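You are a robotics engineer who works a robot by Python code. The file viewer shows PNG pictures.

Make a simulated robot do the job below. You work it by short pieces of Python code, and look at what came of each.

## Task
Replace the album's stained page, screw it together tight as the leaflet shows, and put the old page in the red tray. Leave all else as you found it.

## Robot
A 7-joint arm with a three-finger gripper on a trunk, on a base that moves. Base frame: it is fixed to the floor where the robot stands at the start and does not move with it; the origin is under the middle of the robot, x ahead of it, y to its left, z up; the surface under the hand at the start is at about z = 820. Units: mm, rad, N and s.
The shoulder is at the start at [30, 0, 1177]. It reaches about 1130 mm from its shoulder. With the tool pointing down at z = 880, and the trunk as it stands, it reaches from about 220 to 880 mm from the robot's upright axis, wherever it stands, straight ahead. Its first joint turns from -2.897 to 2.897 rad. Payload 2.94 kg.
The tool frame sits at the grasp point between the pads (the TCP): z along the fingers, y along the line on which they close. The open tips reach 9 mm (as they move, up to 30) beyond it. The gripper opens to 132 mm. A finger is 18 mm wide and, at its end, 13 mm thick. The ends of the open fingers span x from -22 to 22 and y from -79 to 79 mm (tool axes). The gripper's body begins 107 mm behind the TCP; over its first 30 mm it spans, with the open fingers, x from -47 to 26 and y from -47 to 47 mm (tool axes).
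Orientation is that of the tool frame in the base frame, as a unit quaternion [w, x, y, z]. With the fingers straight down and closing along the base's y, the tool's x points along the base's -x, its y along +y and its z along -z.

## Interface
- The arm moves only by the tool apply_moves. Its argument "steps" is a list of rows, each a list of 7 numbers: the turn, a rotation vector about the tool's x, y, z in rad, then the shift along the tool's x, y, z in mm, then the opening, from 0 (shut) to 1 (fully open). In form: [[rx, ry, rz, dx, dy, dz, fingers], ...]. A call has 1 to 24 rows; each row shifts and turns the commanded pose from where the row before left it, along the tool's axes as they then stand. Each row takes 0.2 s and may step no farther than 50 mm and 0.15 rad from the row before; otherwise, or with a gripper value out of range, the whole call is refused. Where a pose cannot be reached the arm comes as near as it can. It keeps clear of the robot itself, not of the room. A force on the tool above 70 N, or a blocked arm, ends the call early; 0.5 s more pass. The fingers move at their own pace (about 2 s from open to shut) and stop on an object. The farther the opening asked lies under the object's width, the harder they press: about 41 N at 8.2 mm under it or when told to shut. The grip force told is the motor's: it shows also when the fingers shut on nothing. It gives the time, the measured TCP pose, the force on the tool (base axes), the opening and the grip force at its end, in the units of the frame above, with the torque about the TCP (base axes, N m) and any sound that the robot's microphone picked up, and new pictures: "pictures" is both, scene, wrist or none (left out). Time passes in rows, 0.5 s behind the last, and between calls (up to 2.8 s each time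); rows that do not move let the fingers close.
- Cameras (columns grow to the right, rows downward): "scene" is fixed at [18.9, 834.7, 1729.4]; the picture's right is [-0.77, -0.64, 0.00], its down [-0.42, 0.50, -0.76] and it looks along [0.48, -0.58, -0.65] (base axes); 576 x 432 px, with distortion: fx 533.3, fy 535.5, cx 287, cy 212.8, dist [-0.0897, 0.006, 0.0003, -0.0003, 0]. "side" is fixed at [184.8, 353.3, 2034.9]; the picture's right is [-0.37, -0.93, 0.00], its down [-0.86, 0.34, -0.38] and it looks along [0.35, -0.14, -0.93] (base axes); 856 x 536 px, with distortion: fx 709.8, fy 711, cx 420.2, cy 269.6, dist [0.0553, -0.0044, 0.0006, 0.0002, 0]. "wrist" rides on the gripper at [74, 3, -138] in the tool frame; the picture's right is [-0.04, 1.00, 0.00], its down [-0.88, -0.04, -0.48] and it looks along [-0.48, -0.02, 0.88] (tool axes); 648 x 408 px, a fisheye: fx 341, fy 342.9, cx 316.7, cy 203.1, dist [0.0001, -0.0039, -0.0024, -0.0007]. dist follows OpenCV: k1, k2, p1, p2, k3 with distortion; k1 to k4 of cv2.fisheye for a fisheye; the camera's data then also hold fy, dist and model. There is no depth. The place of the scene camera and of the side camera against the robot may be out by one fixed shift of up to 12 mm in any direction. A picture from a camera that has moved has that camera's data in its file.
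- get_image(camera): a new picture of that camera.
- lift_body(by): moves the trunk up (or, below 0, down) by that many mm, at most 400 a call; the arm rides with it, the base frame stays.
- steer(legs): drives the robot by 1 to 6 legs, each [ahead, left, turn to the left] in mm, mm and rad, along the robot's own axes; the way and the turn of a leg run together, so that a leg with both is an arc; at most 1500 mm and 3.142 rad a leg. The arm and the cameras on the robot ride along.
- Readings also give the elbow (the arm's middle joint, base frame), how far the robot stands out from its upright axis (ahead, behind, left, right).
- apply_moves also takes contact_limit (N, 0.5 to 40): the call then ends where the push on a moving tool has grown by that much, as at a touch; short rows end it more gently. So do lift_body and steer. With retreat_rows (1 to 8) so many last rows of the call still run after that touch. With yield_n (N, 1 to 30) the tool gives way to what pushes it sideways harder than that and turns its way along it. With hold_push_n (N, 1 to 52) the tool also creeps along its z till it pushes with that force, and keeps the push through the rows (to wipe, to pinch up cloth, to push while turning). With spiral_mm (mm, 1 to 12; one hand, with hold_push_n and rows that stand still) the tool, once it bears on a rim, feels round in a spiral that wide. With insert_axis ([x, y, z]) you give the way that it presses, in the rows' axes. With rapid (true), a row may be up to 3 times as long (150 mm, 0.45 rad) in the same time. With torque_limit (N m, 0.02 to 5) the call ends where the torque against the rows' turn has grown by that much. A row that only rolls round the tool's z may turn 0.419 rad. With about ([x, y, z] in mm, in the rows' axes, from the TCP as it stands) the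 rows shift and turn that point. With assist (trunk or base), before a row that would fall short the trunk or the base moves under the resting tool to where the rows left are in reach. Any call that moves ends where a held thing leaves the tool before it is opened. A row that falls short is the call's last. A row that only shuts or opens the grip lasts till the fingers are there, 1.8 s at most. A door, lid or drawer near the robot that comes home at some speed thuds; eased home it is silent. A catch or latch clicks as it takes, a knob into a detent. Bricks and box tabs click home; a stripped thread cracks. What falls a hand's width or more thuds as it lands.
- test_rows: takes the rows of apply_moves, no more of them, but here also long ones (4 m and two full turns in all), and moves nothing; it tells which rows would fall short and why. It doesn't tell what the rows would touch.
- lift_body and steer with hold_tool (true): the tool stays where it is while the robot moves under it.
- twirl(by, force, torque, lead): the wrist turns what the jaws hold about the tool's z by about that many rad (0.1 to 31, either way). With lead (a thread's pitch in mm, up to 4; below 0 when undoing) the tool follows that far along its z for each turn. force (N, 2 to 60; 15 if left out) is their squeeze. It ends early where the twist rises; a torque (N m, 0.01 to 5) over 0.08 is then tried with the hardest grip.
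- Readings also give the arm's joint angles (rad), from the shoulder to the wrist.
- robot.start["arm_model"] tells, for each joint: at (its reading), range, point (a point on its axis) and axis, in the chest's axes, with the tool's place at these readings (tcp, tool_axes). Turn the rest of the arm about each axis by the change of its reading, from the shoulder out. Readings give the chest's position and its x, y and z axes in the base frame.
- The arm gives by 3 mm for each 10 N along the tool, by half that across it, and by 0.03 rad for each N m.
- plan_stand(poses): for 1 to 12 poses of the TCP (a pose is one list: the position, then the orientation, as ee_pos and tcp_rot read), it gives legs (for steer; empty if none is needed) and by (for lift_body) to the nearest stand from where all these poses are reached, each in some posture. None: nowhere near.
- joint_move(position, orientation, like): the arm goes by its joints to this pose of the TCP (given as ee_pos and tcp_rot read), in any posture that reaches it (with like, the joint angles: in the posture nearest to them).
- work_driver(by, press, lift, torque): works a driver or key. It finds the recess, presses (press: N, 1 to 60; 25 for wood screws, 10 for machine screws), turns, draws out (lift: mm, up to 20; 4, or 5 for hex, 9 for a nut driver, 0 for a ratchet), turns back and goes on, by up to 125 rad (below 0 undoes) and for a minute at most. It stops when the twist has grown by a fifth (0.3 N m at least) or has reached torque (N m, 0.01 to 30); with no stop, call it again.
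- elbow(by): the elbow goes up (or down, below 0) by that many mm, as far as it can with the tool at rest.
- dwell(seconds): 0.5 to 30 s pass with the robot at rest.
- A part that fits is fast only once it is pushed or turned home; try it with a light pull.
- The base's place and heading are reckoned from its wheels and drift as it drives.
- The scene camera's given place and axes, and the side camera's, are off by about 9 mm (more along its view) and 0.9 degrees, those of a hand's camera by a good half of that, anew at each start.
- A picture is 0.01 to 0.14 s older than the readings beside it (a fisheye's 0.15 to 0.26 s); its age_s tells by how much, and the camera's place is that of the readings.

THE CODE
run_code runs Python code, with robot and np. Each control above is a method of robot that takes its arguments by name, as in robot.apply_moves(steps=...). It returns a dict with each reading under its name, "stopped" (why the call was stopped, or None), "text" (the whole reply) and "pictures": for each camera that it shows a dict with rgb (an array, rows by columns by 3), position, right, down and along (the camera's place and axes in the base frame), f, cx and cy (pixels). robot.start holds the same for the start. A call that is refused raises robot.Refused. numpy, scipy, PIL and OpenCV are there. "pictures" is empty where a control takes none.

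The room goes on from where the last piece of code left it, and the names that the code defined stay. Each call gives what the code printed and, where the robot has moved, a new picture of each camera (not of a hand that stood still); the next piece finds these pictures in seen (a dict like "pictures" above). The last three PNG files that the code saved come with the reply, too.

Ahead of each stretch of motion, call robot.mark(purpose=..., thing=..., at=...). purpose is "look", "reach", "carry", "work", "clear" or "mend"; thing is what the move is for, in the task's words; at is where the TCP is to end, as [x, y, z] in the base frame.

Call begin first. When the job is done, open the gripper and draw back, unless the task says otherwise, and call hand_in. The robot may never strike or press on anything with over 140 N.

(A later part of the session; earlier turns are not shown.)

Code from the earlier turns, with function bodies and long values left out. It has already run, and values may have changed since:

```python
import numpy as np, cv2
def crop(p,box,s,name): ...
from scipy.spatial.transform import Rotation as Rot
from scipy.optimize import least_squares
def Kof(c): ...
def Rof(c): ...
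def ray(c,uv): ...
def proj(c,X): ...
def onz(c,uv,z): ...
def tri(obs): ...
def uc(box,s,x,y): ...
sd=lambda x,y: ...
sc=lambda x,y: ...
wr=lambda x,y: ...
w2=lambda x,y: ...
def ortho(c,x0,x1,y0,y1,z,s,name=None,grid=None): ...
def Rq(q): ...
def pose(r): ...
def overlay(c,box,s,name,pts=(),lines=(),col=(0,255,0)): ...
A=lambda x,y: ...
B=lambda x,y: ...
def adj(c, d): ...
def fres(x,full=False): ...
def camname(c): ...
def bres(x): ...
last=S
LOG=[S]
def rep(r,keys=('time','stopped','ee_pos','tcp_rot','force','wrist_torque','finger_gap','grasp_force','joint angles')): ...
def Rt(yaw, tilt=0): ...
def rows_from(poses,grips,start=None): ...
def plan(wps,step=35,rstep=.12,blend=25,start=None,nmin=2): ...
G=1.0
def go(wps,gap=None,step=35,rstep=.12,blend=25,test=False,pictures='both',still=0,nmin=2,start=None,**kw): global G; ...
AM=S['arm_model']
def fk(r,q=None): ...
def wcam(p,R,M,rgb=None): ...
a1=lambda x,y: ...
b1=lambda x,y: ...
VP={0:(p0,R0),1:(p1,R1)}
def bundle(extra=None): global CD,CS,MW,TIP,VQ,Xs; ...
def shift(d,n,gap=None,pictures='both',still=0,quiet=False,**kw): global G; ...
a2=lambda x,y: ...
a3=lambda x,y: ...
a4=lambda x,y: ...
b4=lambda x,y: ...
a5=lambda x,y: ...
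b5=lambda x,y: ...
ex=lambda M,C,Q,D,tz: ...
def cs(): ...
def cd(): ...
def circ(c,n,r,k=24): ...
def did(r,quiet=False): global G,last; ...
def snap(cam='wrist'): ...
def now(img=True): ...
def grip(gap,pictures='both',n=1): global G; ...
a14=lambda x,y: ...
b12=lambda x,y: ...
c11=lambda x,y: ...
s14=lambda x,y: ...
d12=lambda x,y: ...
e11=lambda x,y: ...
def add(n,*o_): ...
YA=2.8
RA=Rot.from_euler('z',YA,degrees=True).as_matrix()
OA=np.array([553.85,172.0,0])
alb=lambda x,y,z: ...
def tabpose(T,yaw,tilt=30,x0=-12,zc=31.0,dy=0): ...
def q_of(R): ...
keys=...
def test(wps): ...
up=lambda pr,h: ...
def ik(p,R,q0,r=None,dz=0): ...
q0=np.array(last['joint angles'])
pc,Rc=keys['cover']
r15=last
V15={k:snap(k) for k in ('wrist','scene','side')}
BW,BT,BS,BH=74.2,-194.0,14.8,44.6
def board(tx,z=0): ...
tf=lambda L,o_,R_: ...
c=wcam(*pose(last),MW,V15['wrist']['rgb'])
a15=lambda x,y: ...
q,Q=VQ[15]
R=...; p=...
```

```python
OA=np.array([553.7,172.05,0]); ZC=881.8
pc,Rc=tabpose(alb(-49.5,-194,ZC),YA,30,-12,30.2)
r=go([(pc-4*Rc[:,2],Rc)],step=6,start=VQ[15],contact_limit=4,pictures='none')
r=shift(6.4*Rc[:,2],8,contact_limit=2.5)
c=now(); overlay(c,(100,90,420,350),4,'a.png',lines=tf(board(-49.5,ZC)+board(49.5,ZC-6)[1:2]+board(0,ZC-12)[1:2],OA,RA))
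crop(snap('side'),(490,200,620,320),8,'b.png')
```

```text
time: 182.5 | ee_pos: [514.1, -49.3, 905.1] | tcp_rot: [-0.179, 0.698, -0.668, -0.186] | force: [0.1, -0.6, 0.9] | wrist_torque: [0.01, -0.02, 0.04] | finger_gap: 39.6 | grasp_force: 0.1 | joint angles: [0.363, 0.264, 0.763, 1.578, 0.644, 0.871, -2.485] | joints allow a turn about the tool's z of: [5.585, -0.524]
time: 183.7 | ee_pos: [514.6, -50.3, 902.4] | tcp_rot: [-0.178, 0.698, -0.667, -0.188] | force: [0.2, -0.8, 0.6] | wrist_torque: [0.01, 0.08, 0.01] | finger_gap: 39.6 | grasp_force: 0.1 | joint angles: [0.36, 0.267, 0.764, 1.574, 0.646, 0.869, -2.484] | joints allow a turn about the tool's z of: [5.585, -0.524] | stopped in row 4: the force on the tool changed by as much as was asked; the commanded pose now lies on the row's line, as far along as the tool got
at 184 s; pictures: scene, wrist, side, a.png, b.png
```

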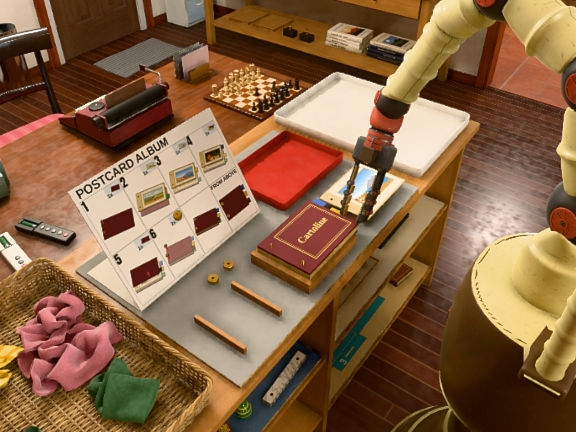

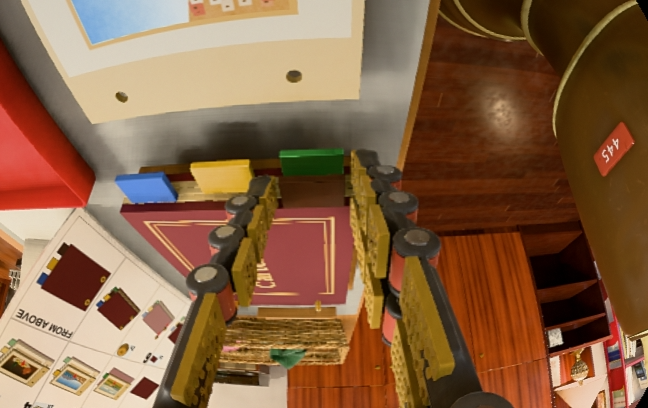

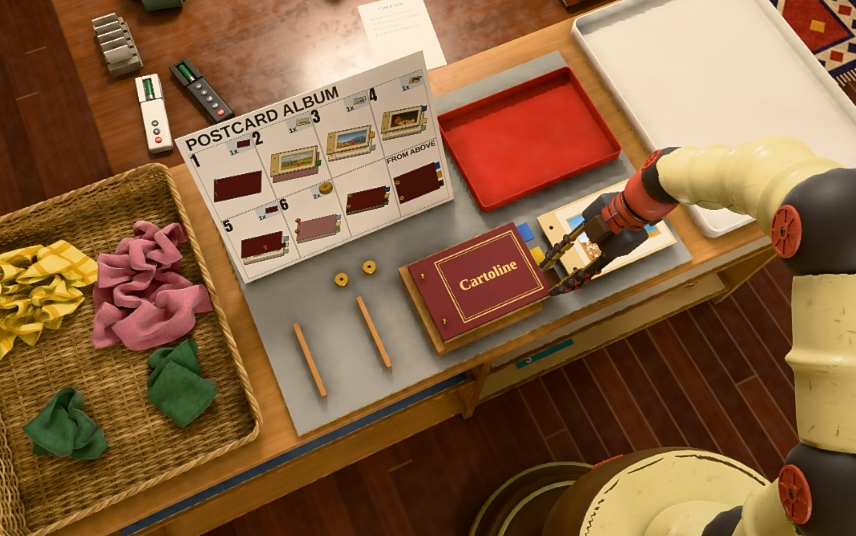

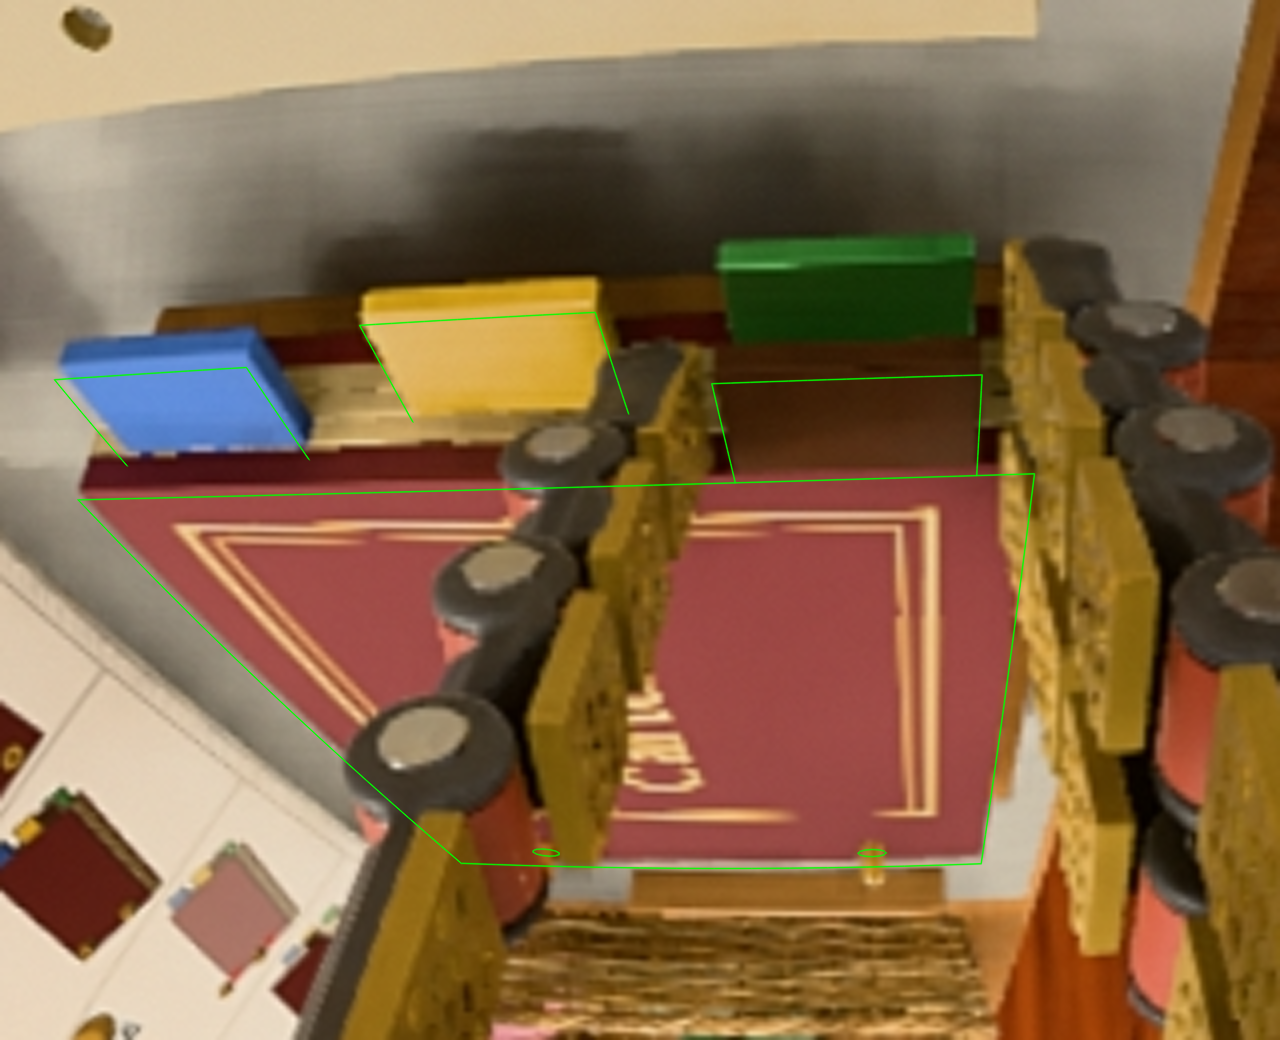

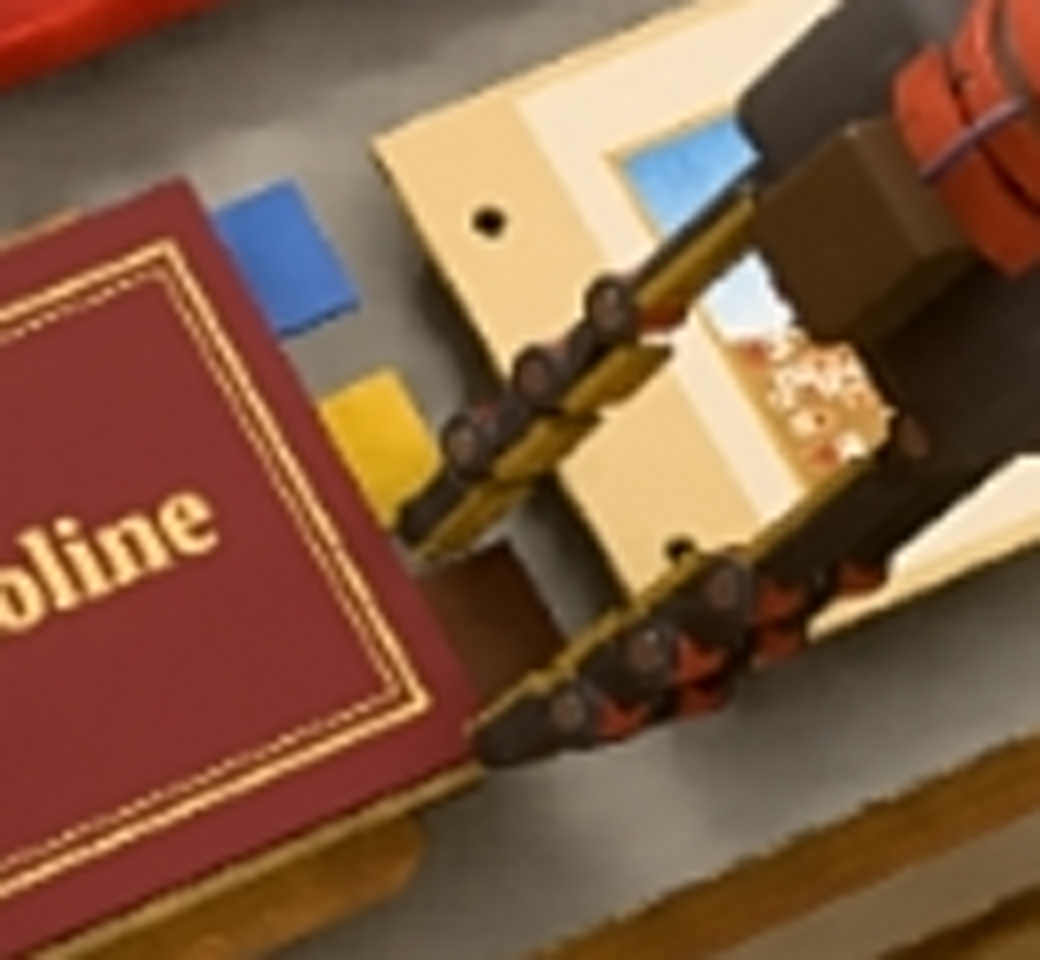

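```python
from scipy.ndimage import map_coordinates, gaussian_filter1d
FM=np.zeros((408,648),np.uint8)
cv2.fillPoly(FM,[np.array([(246,173),(281,173),(281,210),(270,260),(259,308),(243,325),(225,408),(150,408),(183,275),(205,232),(222,198)]),np.array([(346,147),(380,147),(404,168),(420,200),(443,240),(475,385),(500,408),(395,408),(385,335),(358,330),(344,225)])],1)
def edges(c,img,segs,o_,R_,k,mask=None,thr=4):
    out=[]; im=img.astype(float)
    for A_,B_ in segs:
        A_=np.array(A_,float);B_=np.array(B_,float)
        ua,ub=proj(c,o_+np.array([A_,B_])@R_.T); Lp=np.linalg.norm(ua-ub); n=int(min(max(Lp/2.5,2),40))
        m=min(2.5/Lp,.4); X=A_+np.outer(np.linspace(m,1-m,n),B_-A_)
        u=proj(c,o_+X@R_.T); t=proj(c,o_+(X+(B_-A_)*1e-3)@R_.T)-u; t/=np.linalg.norm(t,axis=1)[:,None]; nn=np.c_[-t[:,1],t[:,0]]
        s=np.arange(-k-2,k+2.01,.125)
        for Xi,ui,ni,ti in zip(X,u,nn,t):
            q=ui+np.outer(s,ni)
            if q.min()<1 or q[:,0].max()>im.shape[1]-2 or q[:,1].max()>im.shape[0]-2: continue
            if mask is not None and mask[q[12:-12,1].round().astype(int),q[12:-12,0].round().astype(int)].any(): continue
            pr=np.mean([[map_coordinates(im[...,ch],[(q+a*ti)[:,1],(q+a*ti)[:,0]],order=1) for ch in range(3)] for a in (-1,0,1)],0)
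            g=np.linalg.norm(gaussian_filter1d(pr,5,axis=1,order=1),axis=0)*8
            pk=[i for i in range(16,len(s)-16) if g[i]>=g[i-1] and g[i]>g[i+1] and g[i]>thr]
            if not pk: continue
            i=max(pk,key=lambda i:g[i]*np.exp(-.5*(s[i]/k)**2))
            out.append((Xi,ui+s[i]*ni,ni))
    return out
def fitpose(views,o_,R_,sig=(3,3,3,.02,.02,.02),ks=(4,2.5,1.5,1.5),piv=(0,-100,0),verbose=False):
    o0=np.array(o_,float);R0_=R_;x=np.zeros(6);piv=np.array(piv,float)
    def T(x):
        R=R0_@Rot.from_rotvec(x[3:]).as_matrix(); return o0+R0_@(piv+x[:3])-R@piv,R
    for k in ks:
        E=[(c,edges(c,img,segs,*T(x),k,mask)) for c,img,segs,mask in views]
        E=[(c,*[np.array([e[i] for e in l]) for i in range(3)]) for c,l in E if l]
        def f(x):
            a,b=T(x); return np.concatenate([((proj(c,a+X@b.T)-u)*n).sum(1)/.4 for c,X,u,n in E]+[x/np.array(sig)])
        s=least_squares(f,x,loss='cauchy' if k<2 else 'soft_l1',f_scale=1.5,x_scale=[1,1,1,.01,.01,.01]); x=s.x
    if verbose: print('n',len(s.fun)-6,'med res px',np.median(abs(s.fun[:-6]))*.4,'sd',np.sqrt(np.diag(np.linalg.inv(s.jac.T@s.jac)))*[1,1,1,1e3,1e3,1e3])
    return T(x)
def wsegs(tx,z=0,bottom=True):
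    a,b=tx-16.7,tx+16.7
    s=[([-BW,BT,z],[BW,BT,z]),([BW,BT,z],[BW,BS,z]),([-BW,BT,z],[-BW,BS,z]),([-BW,BS,z],[BW,BS,z]),([a,BT-24,z-6],[b,BT-24,z-6]),([a,BT-24,z],[b,BT-24,z])]
    if bottom: s+=[([-BW,BT,z-6],[a-1,BT,z-6]),([b+1,BT,z-6],[BW,BT,z-6])]
    return s
def fsegs(z=0): return [([-BW,BT,z],[BW,BT,z]),([BW,BT,z],[BW,BS,z]),([-BW,BT,z],[-BW,BS,z]),([-BW,BS,z],[BW,BS,z]),([-BW,BT,z-6],[-BW,BS,z-6]),([-BW,BS,z-6],[BW,BS,z-6])]
def inalb(o_,R_): return np.r_[(o_-OA)@RA,Rot.from_matrix(RA.T@R_).as_rotvec()*57.296]
def inhand(o_,R_,tx,pr=None,tilt=30):
    p,R=pr or pose(last); return np.r_[(o_+R_@np.array([tx,BT,0])-p)@R,Rot.from_matrix((R@Rt(90,tilt).T).T@R_).as_rotvec()*57.296]
r16=last; V16={k:snap(k) for k in ('wrist','scene','side')}
c=wcam(*pose(last),MW,V16['wrist']['rgb'])
ob,Rb=fitpose([(c,c['rgb'],wsegs(-49.5),FM)],alb(0,0,ZC),RA,verbose=True); print(inalb(ob,Rb),inhand(ob,Rb,-49.5))
overlay(c,(100,90,420,350),4,'a.png',lines=tf(board(-49.5),ob,Rb))
c=wcam(*VQ[15],MW,V15['wrist']['rgb'])
o2,R2=fitpose([(c,c['rgb'],wsegs(-49.5),FM)],alb(0,0,ZC),RA,verbose=True); print(inalb(o2,R2),inhand(o2,R2,-49.5,VQ[15]))
for V in (V15,V16):
    o2,R2=fitpose([(CS,V['scene']['rgb'],fsegs(),None),(CD,V['side']['rgb'],fsegs(),None)],alb(0,0,ZC),RA,ks=(1,1),verbose=True); print(inalb(o2,R2))
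```

```text
n 135 med res px 0.2673629993224971 sd [0.26 0.36 0.17 0.99 2.4  3.52]
[ -0.04   0.09 881.97   0.51   0.59   0.28] [-11.69  -1.3   31.79   0.49   0.46   0.44]
n 128 med res px 0.17068862854808203 sd [0.35 0.48 0.27 1.17 2.5  3.38]
[  0.34  -1.69 881.71  -0.36  -0.06  -0.39] [-3.36  2.52 48.86 -0.39 -0.06 -0.18]
n 363 med res px 0.2879326980003328 sd [0.14 0.14 0.29 1.82 2.66 1.37]
[  0.26  -0.7  880.71   0.28   0.08   0.32]
n 363 med res px 0.2705988015741474 sd [0.14 0.14 0.29 1.8  2.65 1.36]
[  0.46  -0.68 880.51   0.29   0.01   0.27]
at 184 s; pictures: a.png
```

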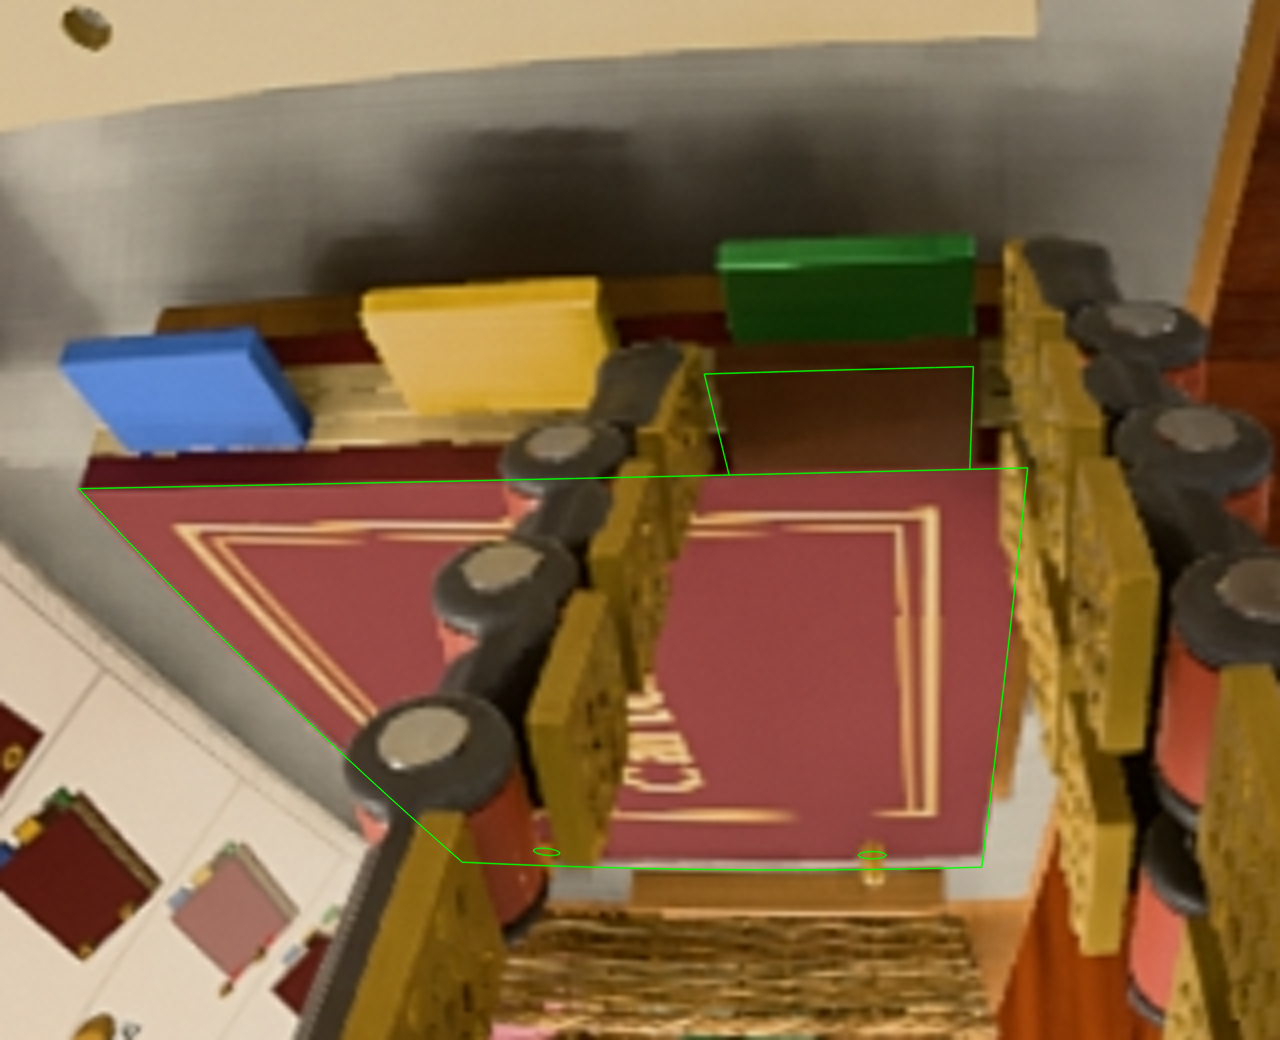

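```python
def edges(c,img,segs,o_,R_,k,mask=None,thr=4):
    out=[]; im=img.astype(float)
    for sg in segs:
        A_=np.array(sg[0],float);B_=np.array(sg[1],float); ins=np.array(sg[2],float) if len(sg)>2 else None
        ua,ub=proj(c,o_+np.array([A_,B_])@R_.T); Lp=np.linalg.norm(ua-ub); n=int(min(max(Lp/2.5,2),40))
        m=min(2.5/Lp,.4); X=A_+np.outer(np.linspace(m,1-m,n),B_-A_)
        u=proj(c,o_+X@R_.T); t=proj(c,o_+(X+(B_-A_)*1e-3)@R_.T)-u; t/=np.linalg.norm(t,axis=1)[:,None]; nn=np.c_[-t[:,1],t[:,0]]
        if ins is not None: nn*=-np.sign(((proj(c,o_+(X+ins)@R_.T)-u)*nn).sum(1))[:,None]
        s=np.arange(-k-2,k+2.01,.125)
        for Xi,ui,ni,ti in zip(X,u,nn,t):
            q=ui+np.outer(s,ni)
            if q.min()<1 or q[:,0].max()>im.shape[1]-2 or q[:,1].max()>im.shape[0]-2: continue
            if mask is not None and mask[q[12:-12,1].round().astype(int),q[12:-12,0].round().astype(int)].any(): continue
            pr=np.mean([[map_coordinates(im[...,ch],[(q+a*ti)[:,1],(q+a*ti)[:,0]],order=1) for ch in range(3)] for a in (-1,0,1)],0)
            g=np.linalg.norm(gaussian_filter1d(pr,4,axis=1,order=1),axis=0)*8
            pk=[i for i in range(16,len(s)-16) if g[i]>=g[i-1] and g[i]>g[i+1] and g[i]>thr]
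            if not pk: continue
            if ins is None: i=max(pk,key=lambda i:g[i]*np.exp(-.5*(s[i]/k)**2))
            else: i=[j for j in pk if g[j]>.4*max(g[pk])][0]
            out.append((Xi,ui+s[i]*ni,ni))
    return out
def wsegs(tx,z=0,bottom=True):
    a,b=tx-16.7,tx+16.7
    s=[([-BW,BT,z],[BW,BT,z],[0,1,0]),([BW,BT,z],[BW,BS,z],[-1,0,0]),([-BW,BT,z],[-BW,BS,z],[1,0,0]),([-BW,BS,z],[BW,BS,z],[0,-1,0]),([a,BT-24,z-6],[b,BT-24,z-6],[0,0,1]),([a,BT-24,z],[b,BT-24,z]),([b,BT-24,z],[b,BT,z],[-1,0,0])]
    if bottom: s+=[([-BW,BT,z-6],[a-1,BT,z-6],[0,0,1]),([b+1,BT,z-6],[BW,BT,z-6],[0,0,1])]
    return s
c=wcam(*pose(last),MW,V16['wrist']['rgb'])
ob,Rb=fitpose([(c,c['rgb'],wsegs(-49.5),FM)],alb(0,0,ZC),RA,verbose=True); print(inalb(ob,Rb),inhand(ob,Rb,-49.5))
r=shift([1,0,0],1,gap=0,still=6)
c=now()
ob,Rb=fitpose([(c,c['rgb'],wsegs(-49.5),FM)],alb(0,0,ZC),RA,verbose=True); print(inalb(ob,Rb),inhand(ob,Rb,-49.5))
overlay(c,(100,90,420,350),4,'a.png',lines=tf(board(-49.5),ob,Rb))
r17=last; V17={k:snap(k) for k in ('wrist','scene','side')}
```

```text
n 138 med res px 0.20792403647123156 sd [0.14 0.29 0.13 0.78 1.25 1.51]
[ -0.09  -1.52 880.    -0.34   0.3   -0.01] [-10.86  -0.27  30.5   -0.37   0.17   0.15]
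time: 185.9 | ee_pos: [515.3, -48.8, 904.2] | tcp_rot: [-0.178, 0.698, -0.667, -0.188] | force: [-0.6, 0.5, 0.2] | mean force: [0.16, 0.43, -0.14] | wrist_torque: [-0.01, 0.03, 0.0] | finger_gap: 34.0 | grasp_force: 40.8 | joint angles: [0.36, 0.269, 0.761, 1.571, 0.644, 0.873, -2.48] | joints allow a turn about the tool's z of: [5.585, -0.524]
n 142 med res px 0.17934480914554196 sd [0.13 0.28 0.12 0.75 1.18 1.4 ]
[ -0.51  -0.43 881.83  -0.32  -0.1    0.06] [-10.29   0.69  30.63  -0.34  -0.23   0.22]
at 186 s; pictures: scene, wrist, side, a.png
```

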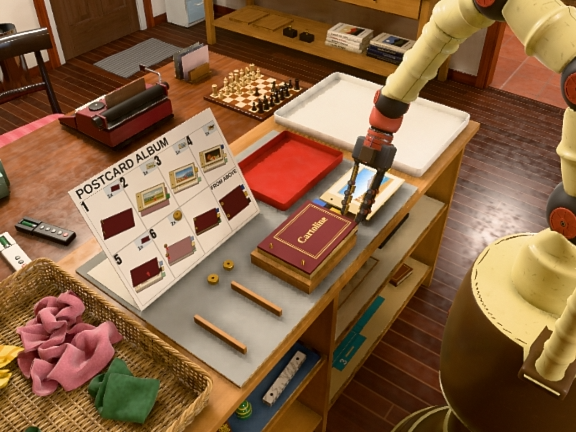

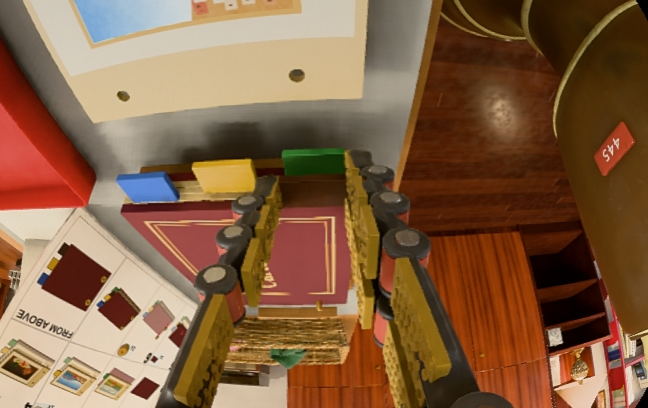

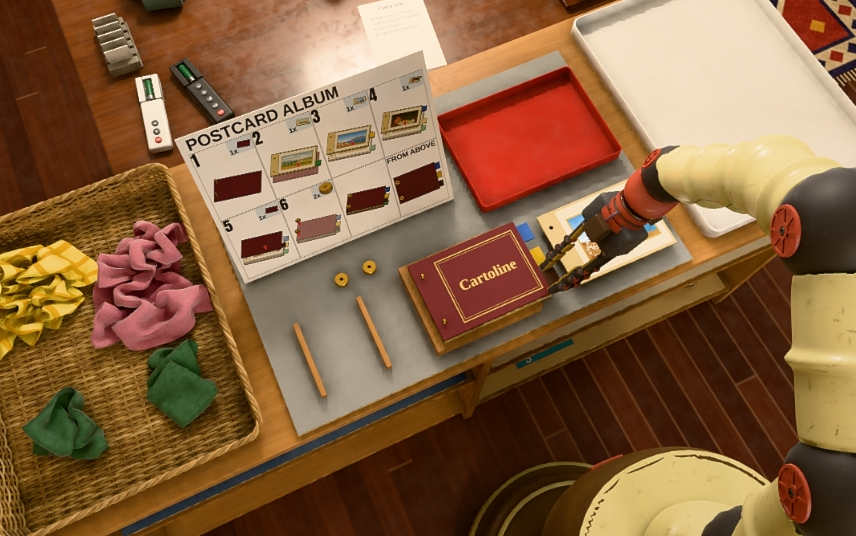

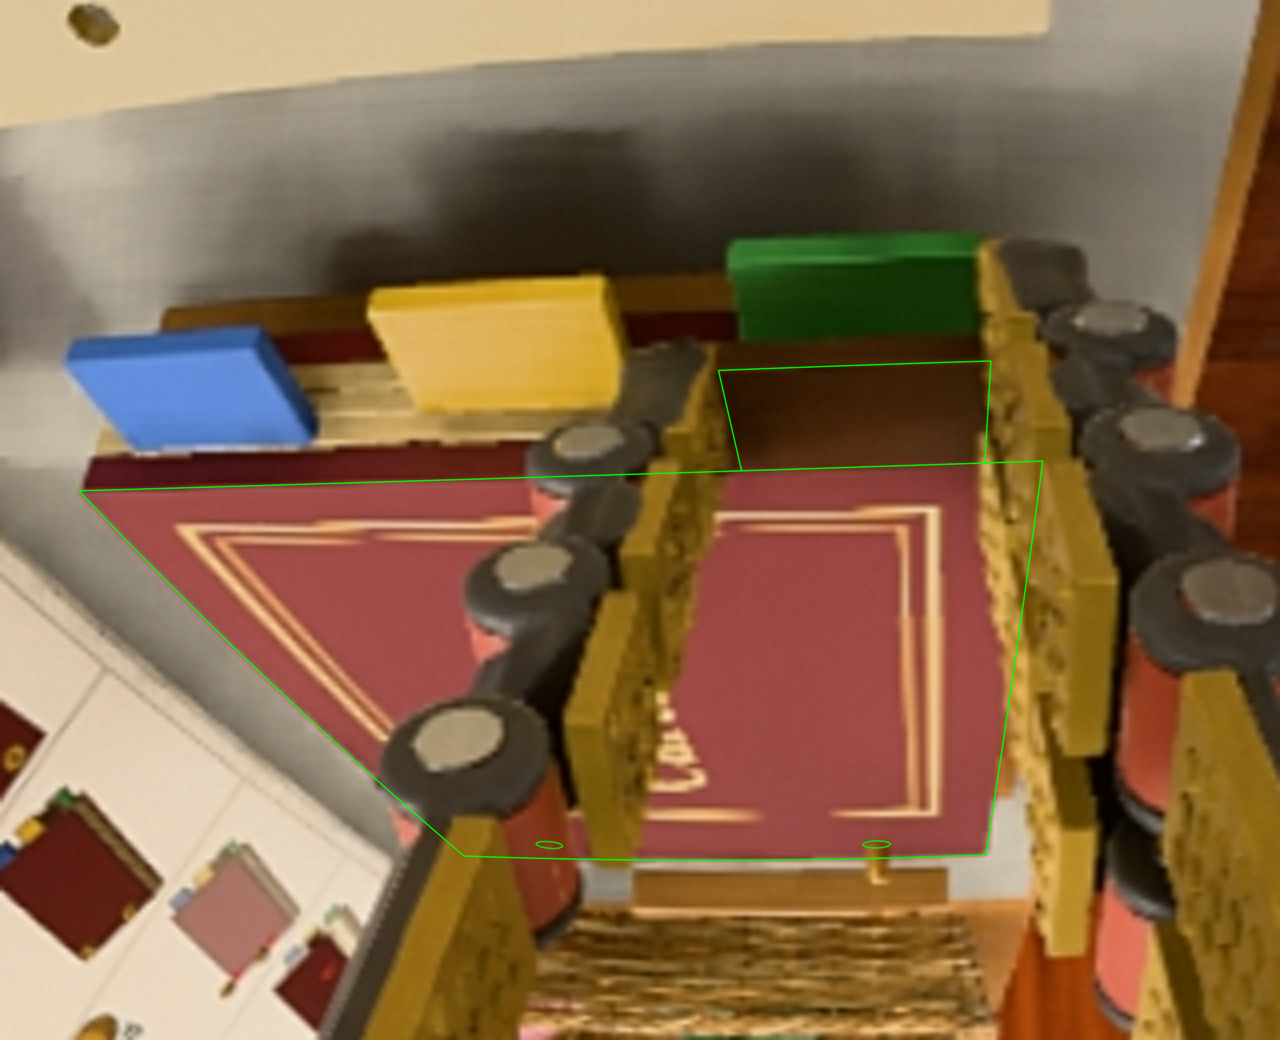

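```python
Tp=alb(-49.5,88,853.5); pp,Rp=tabpose(Tp,YA,30,-11,30.5)
robot.mark(purpose='carry',thing="album's front cover",at=list(map(float,pp)))
r=shift([0,0,20],8,contact_limit=6,still=2)
def held(tx,prev,pr0,name='a.png',box=(100,90,420,350),**kw):
    # prev: board pose (base) as it was at tool pose pr0
    p,R=pose(last); c=now(); o_=p+R@((prev[0]-pr0[0])@pr0[1]); R_=R@pr0[1].T@prev[1]
    a,b=fitpose([(c,c['rgb'],wsegs(tx),FM)],o_,R_,verbose=True,piv=(tx,BT-12,-3),**kw); print('album',inalb(a,b),'hand',inhand(a,b,tx))
    overlay(c,box,4,name,lines=tf(board(tx),a,b)); return a,b
o3,R3=held(-49.5,(ob,Rb),pose(r17))
overlay({**CS,'rgb':snap('scene')['rgb']},(240,180,390,300),8,'b.png',lines=tf(board(-49.5),o3,R3));
```

```text
time: 188.1 | ee_pos: [514.0, -49.5, 923.8] | tcp_rot: [-0.176, 0.698, -0.668, -0.186] | force: [-0.2, -0.3, -1.3] | mean force: [0.13, 0.18, -1.55] | wrist_torque: [-0.17, 0.04, 0.0] | finger_gap: 34.0 | grasp_force: 41.5 | joint angles: [0.36, 0.236, 0.745, 1.59, 0.623, 0.894, -2.452] | joints allow a turn about the tool's z of: [5.411, -0.524]
n 154 med res px 0.24358993221563596 sd [0.24 0.26 0.19 0.79 1.12 1.4 ]
album [ -1.28  -1.47 899.8   -0.79   0.17  -0.07] hand [-10.32   0.57  30.26  -0.48   0.01   0.17]
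at 188 s; pictures: scene, wrist, side, a.png, b.png
```

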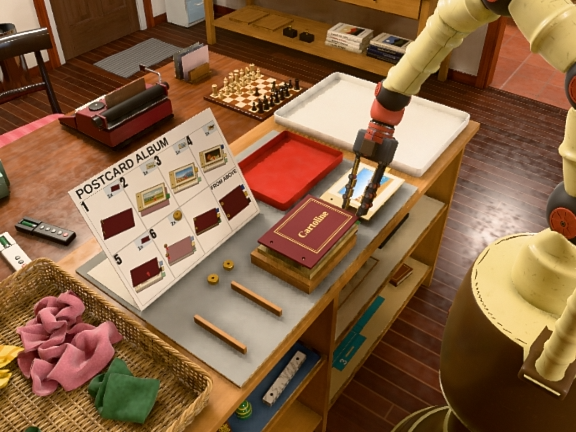

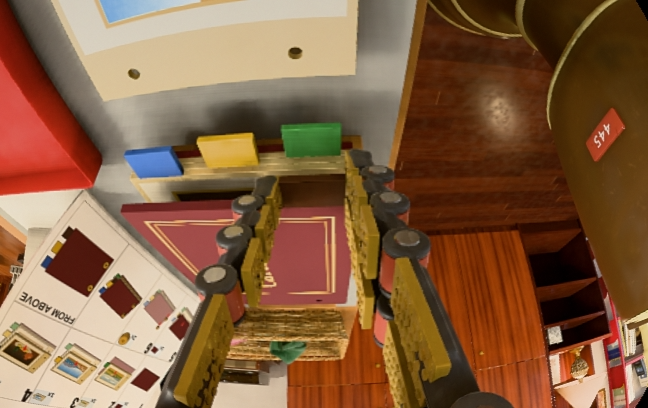

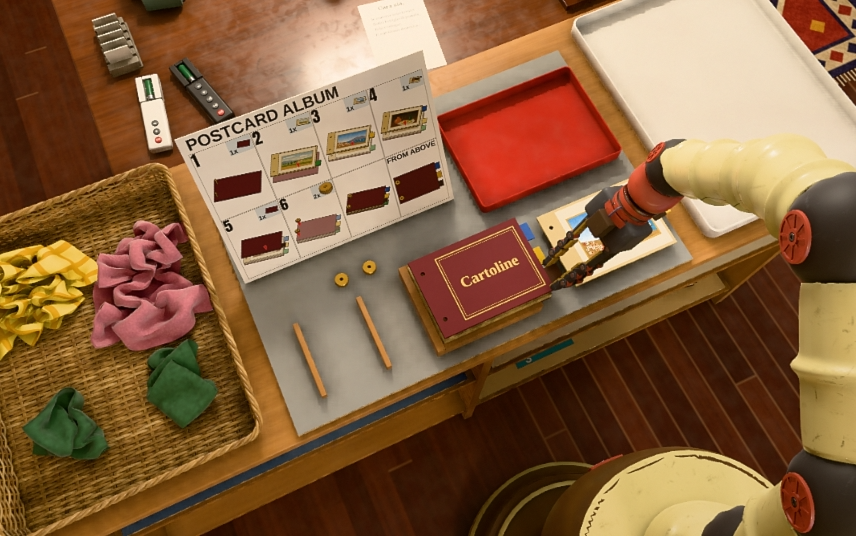

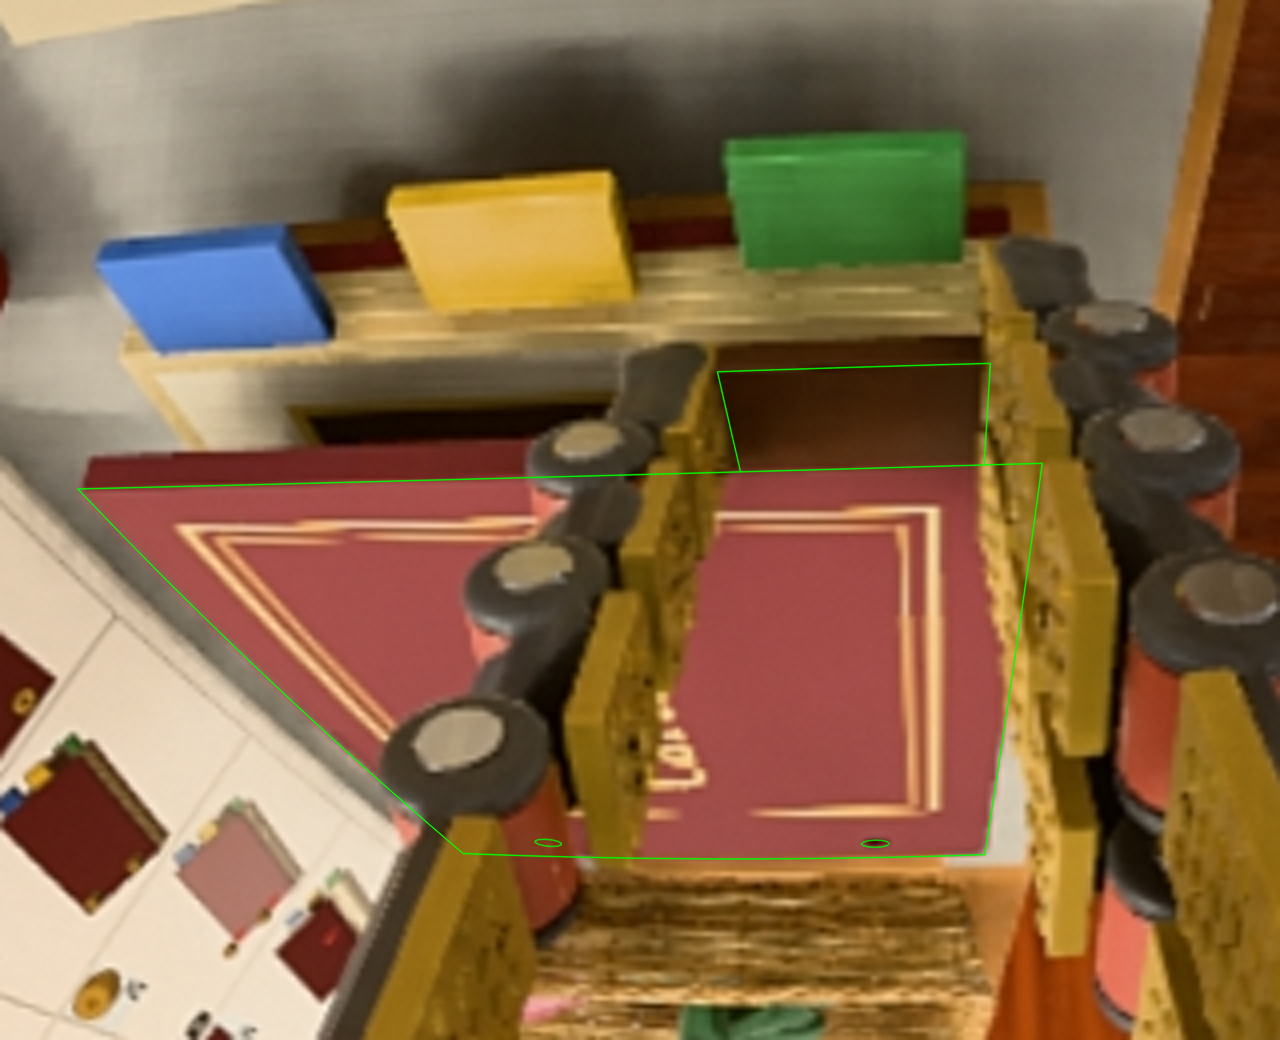

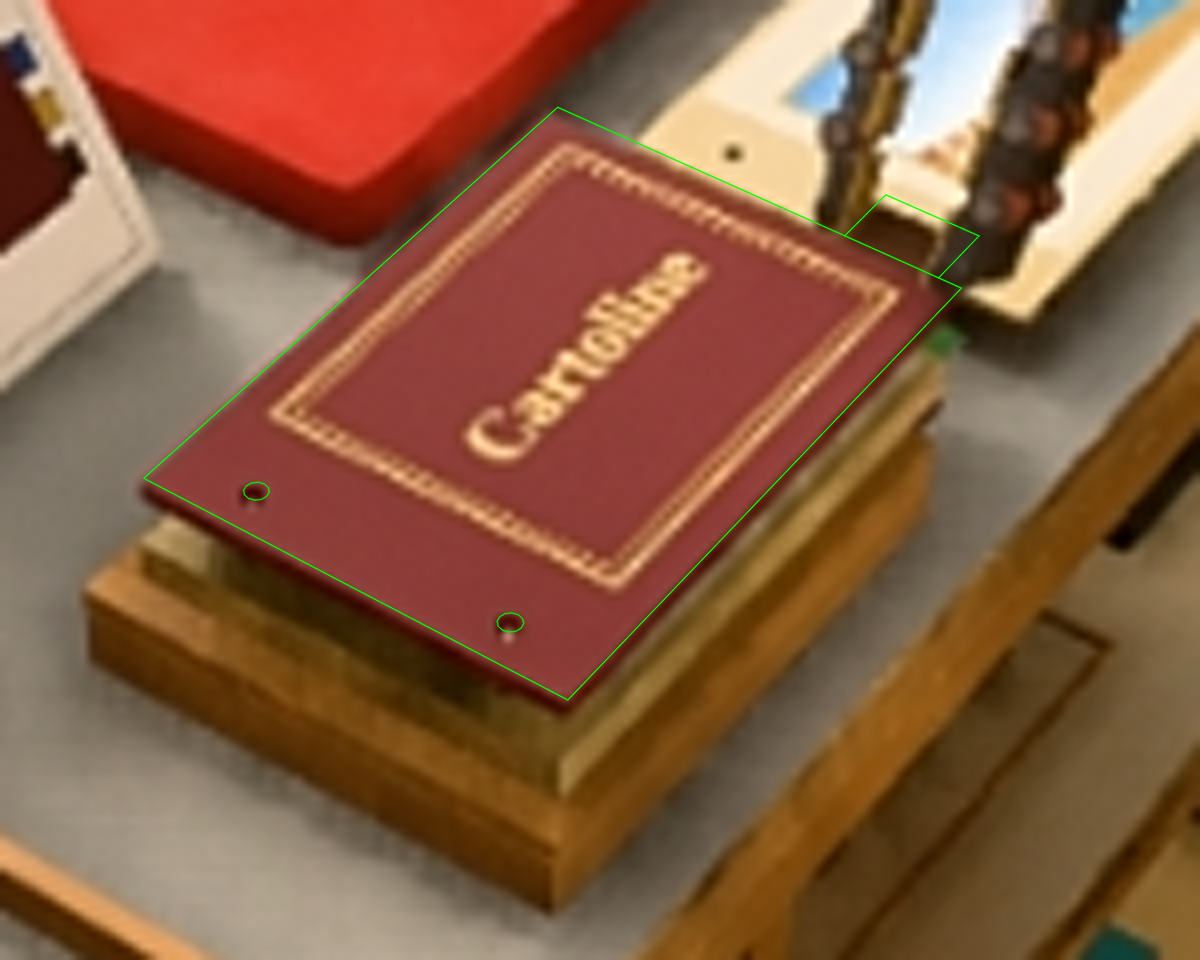

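```python
r18=last; V18={k:snap(k) for k in ('wrist','scene','side')}
p,R=pose(last)
r=go([(p+[0,0,26],R),([pp[0],pp[1],950],Rp),(pp+[0,0,8],Rp)],blend=18,step=24,still=1)
o3,R3=held(-49.5,(o3,R3),pose(r18))
crop(snap('scene'),(170,220,350,380),6,'b.png')
```

```text
time: 192.8 | ee_pos: [501.7, 232.7, 881.8] | tcp_rot: [-0.177, 0.701, -0.664, -0.189] | force: [0.6, 0.9, -1.7] | wrist_torque: [-0.19, 0.05, -0.03] | finger_gap: 34.0 | grasp_force: 41.0 | joint angles: [-0.199, 0.195, 0.878, 1.597, 0.99, 0.635, -2.288] | joints allow a turn about the tool's z of: [5.411, -0.873]
n 144 med res px 0.2148677980997139 sd [0.62 0.28 0.2  0.88 2.23 3.48]
album [ -1.96 281.68 858.69  -0.54   0.1    0.49] hand [-10.31   0.61  30.44  -0.56  -0.06   0.14]
at 193 s; pictures: scene, wrist, side, a.png, b.png
```

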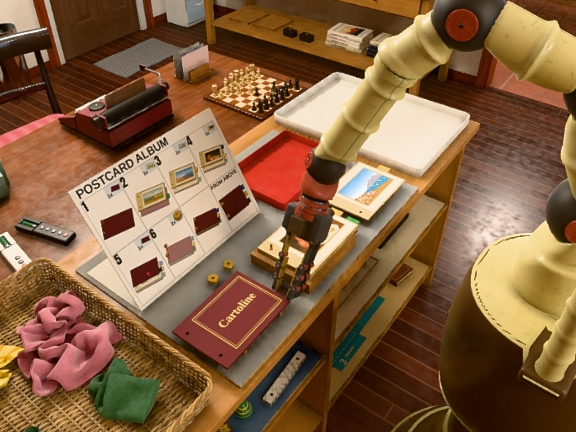

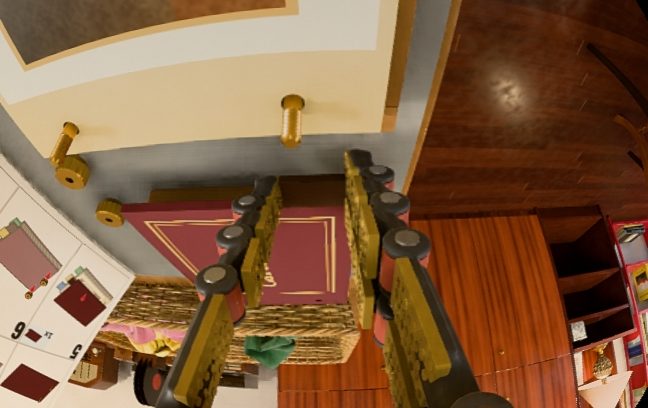

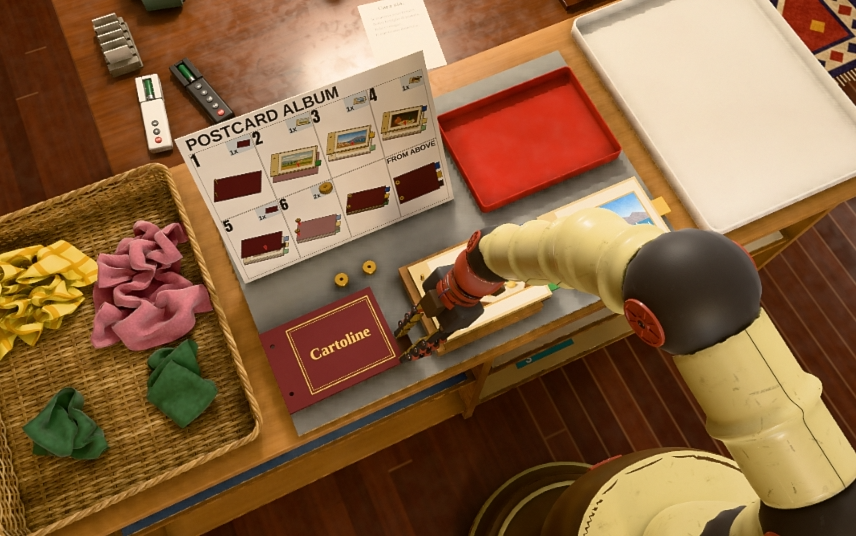

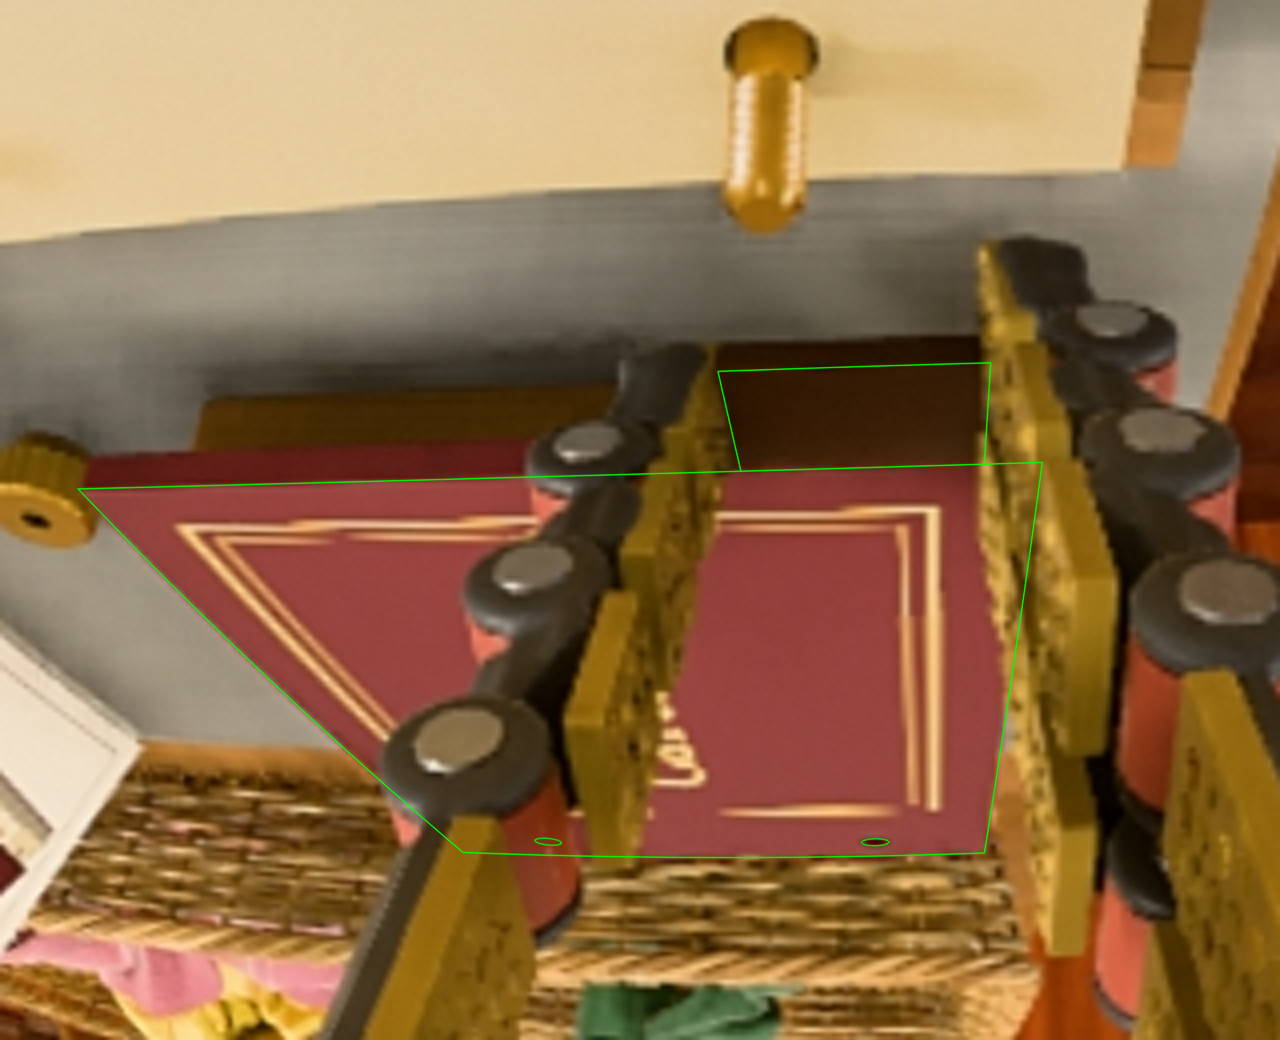

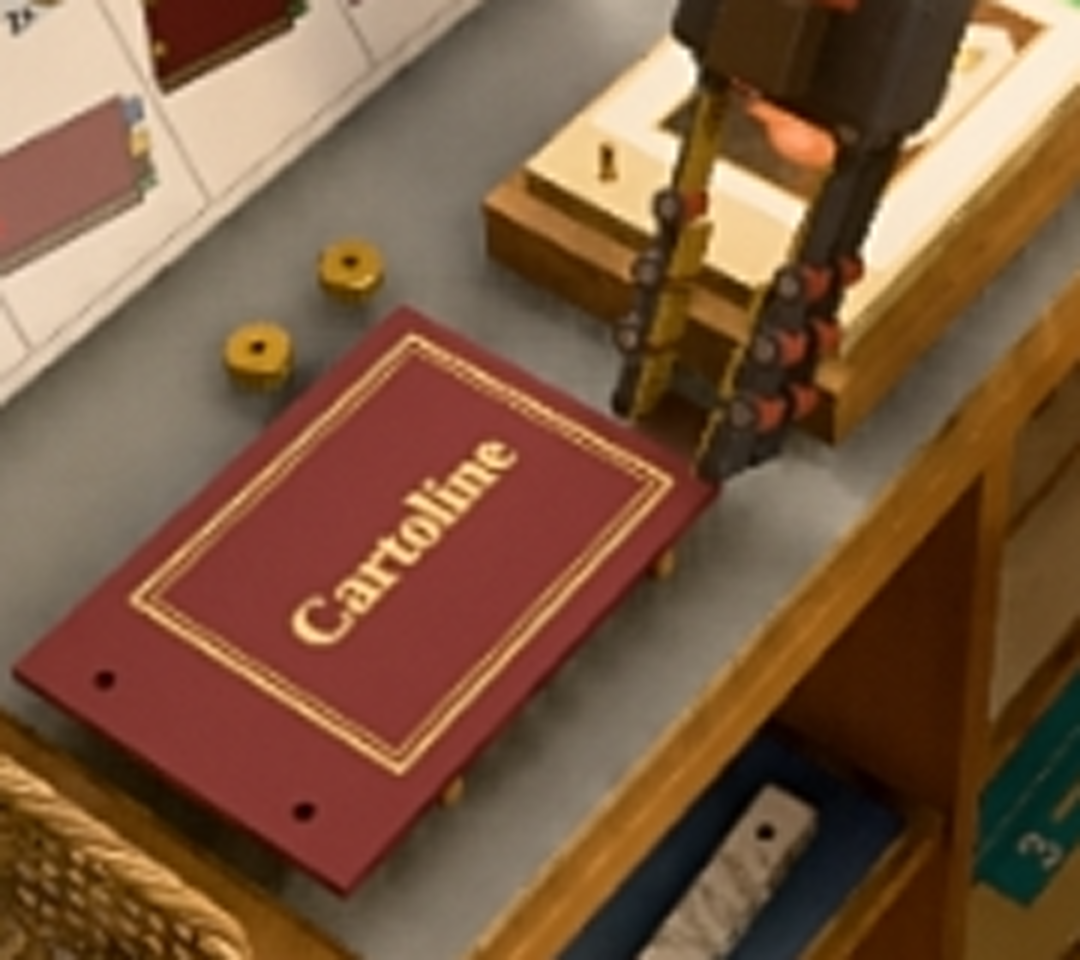

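```python
r19=last
r=shift([0,0,-13],13,contact_limit=4)
o3,R3=held(-49.5,(o3,R3),pose(r19))
```

```text
time: 194.9 | ee_pos: [502.6, 232.5, 878.4] | tcp_rot: [-0.179, 0.701, -0.664, -0.189] | force: [0.3, -0.2, 0.1] | wrist_torque: [-0.04, 0.07, 0.03] | finger_gap: 34.0 | grasp_force: 40.8 | joint angles: [-0.201, 0.202, 0.887, 1.587, 1.0, 0.634, -2.3] | joints allow a turn about the tool's z of: [5.411, -1.047] | stopped in row 8: the force on the tool changed by as much as was asked; the commanded pose now lies on the row's line, as far along as the tool got
n 139 med res px 0.21840111449765837 sd [0.3  0.27 0.19 0.94 1.27 1.75]
album [ -0.97 281.78 855.96  -0.35   0.19   0.75] hand [-10.38  -0.28  30.46  -0.52   0.19   0.44]
at 195 s; pictures: scene, wrist, side, a.png
```

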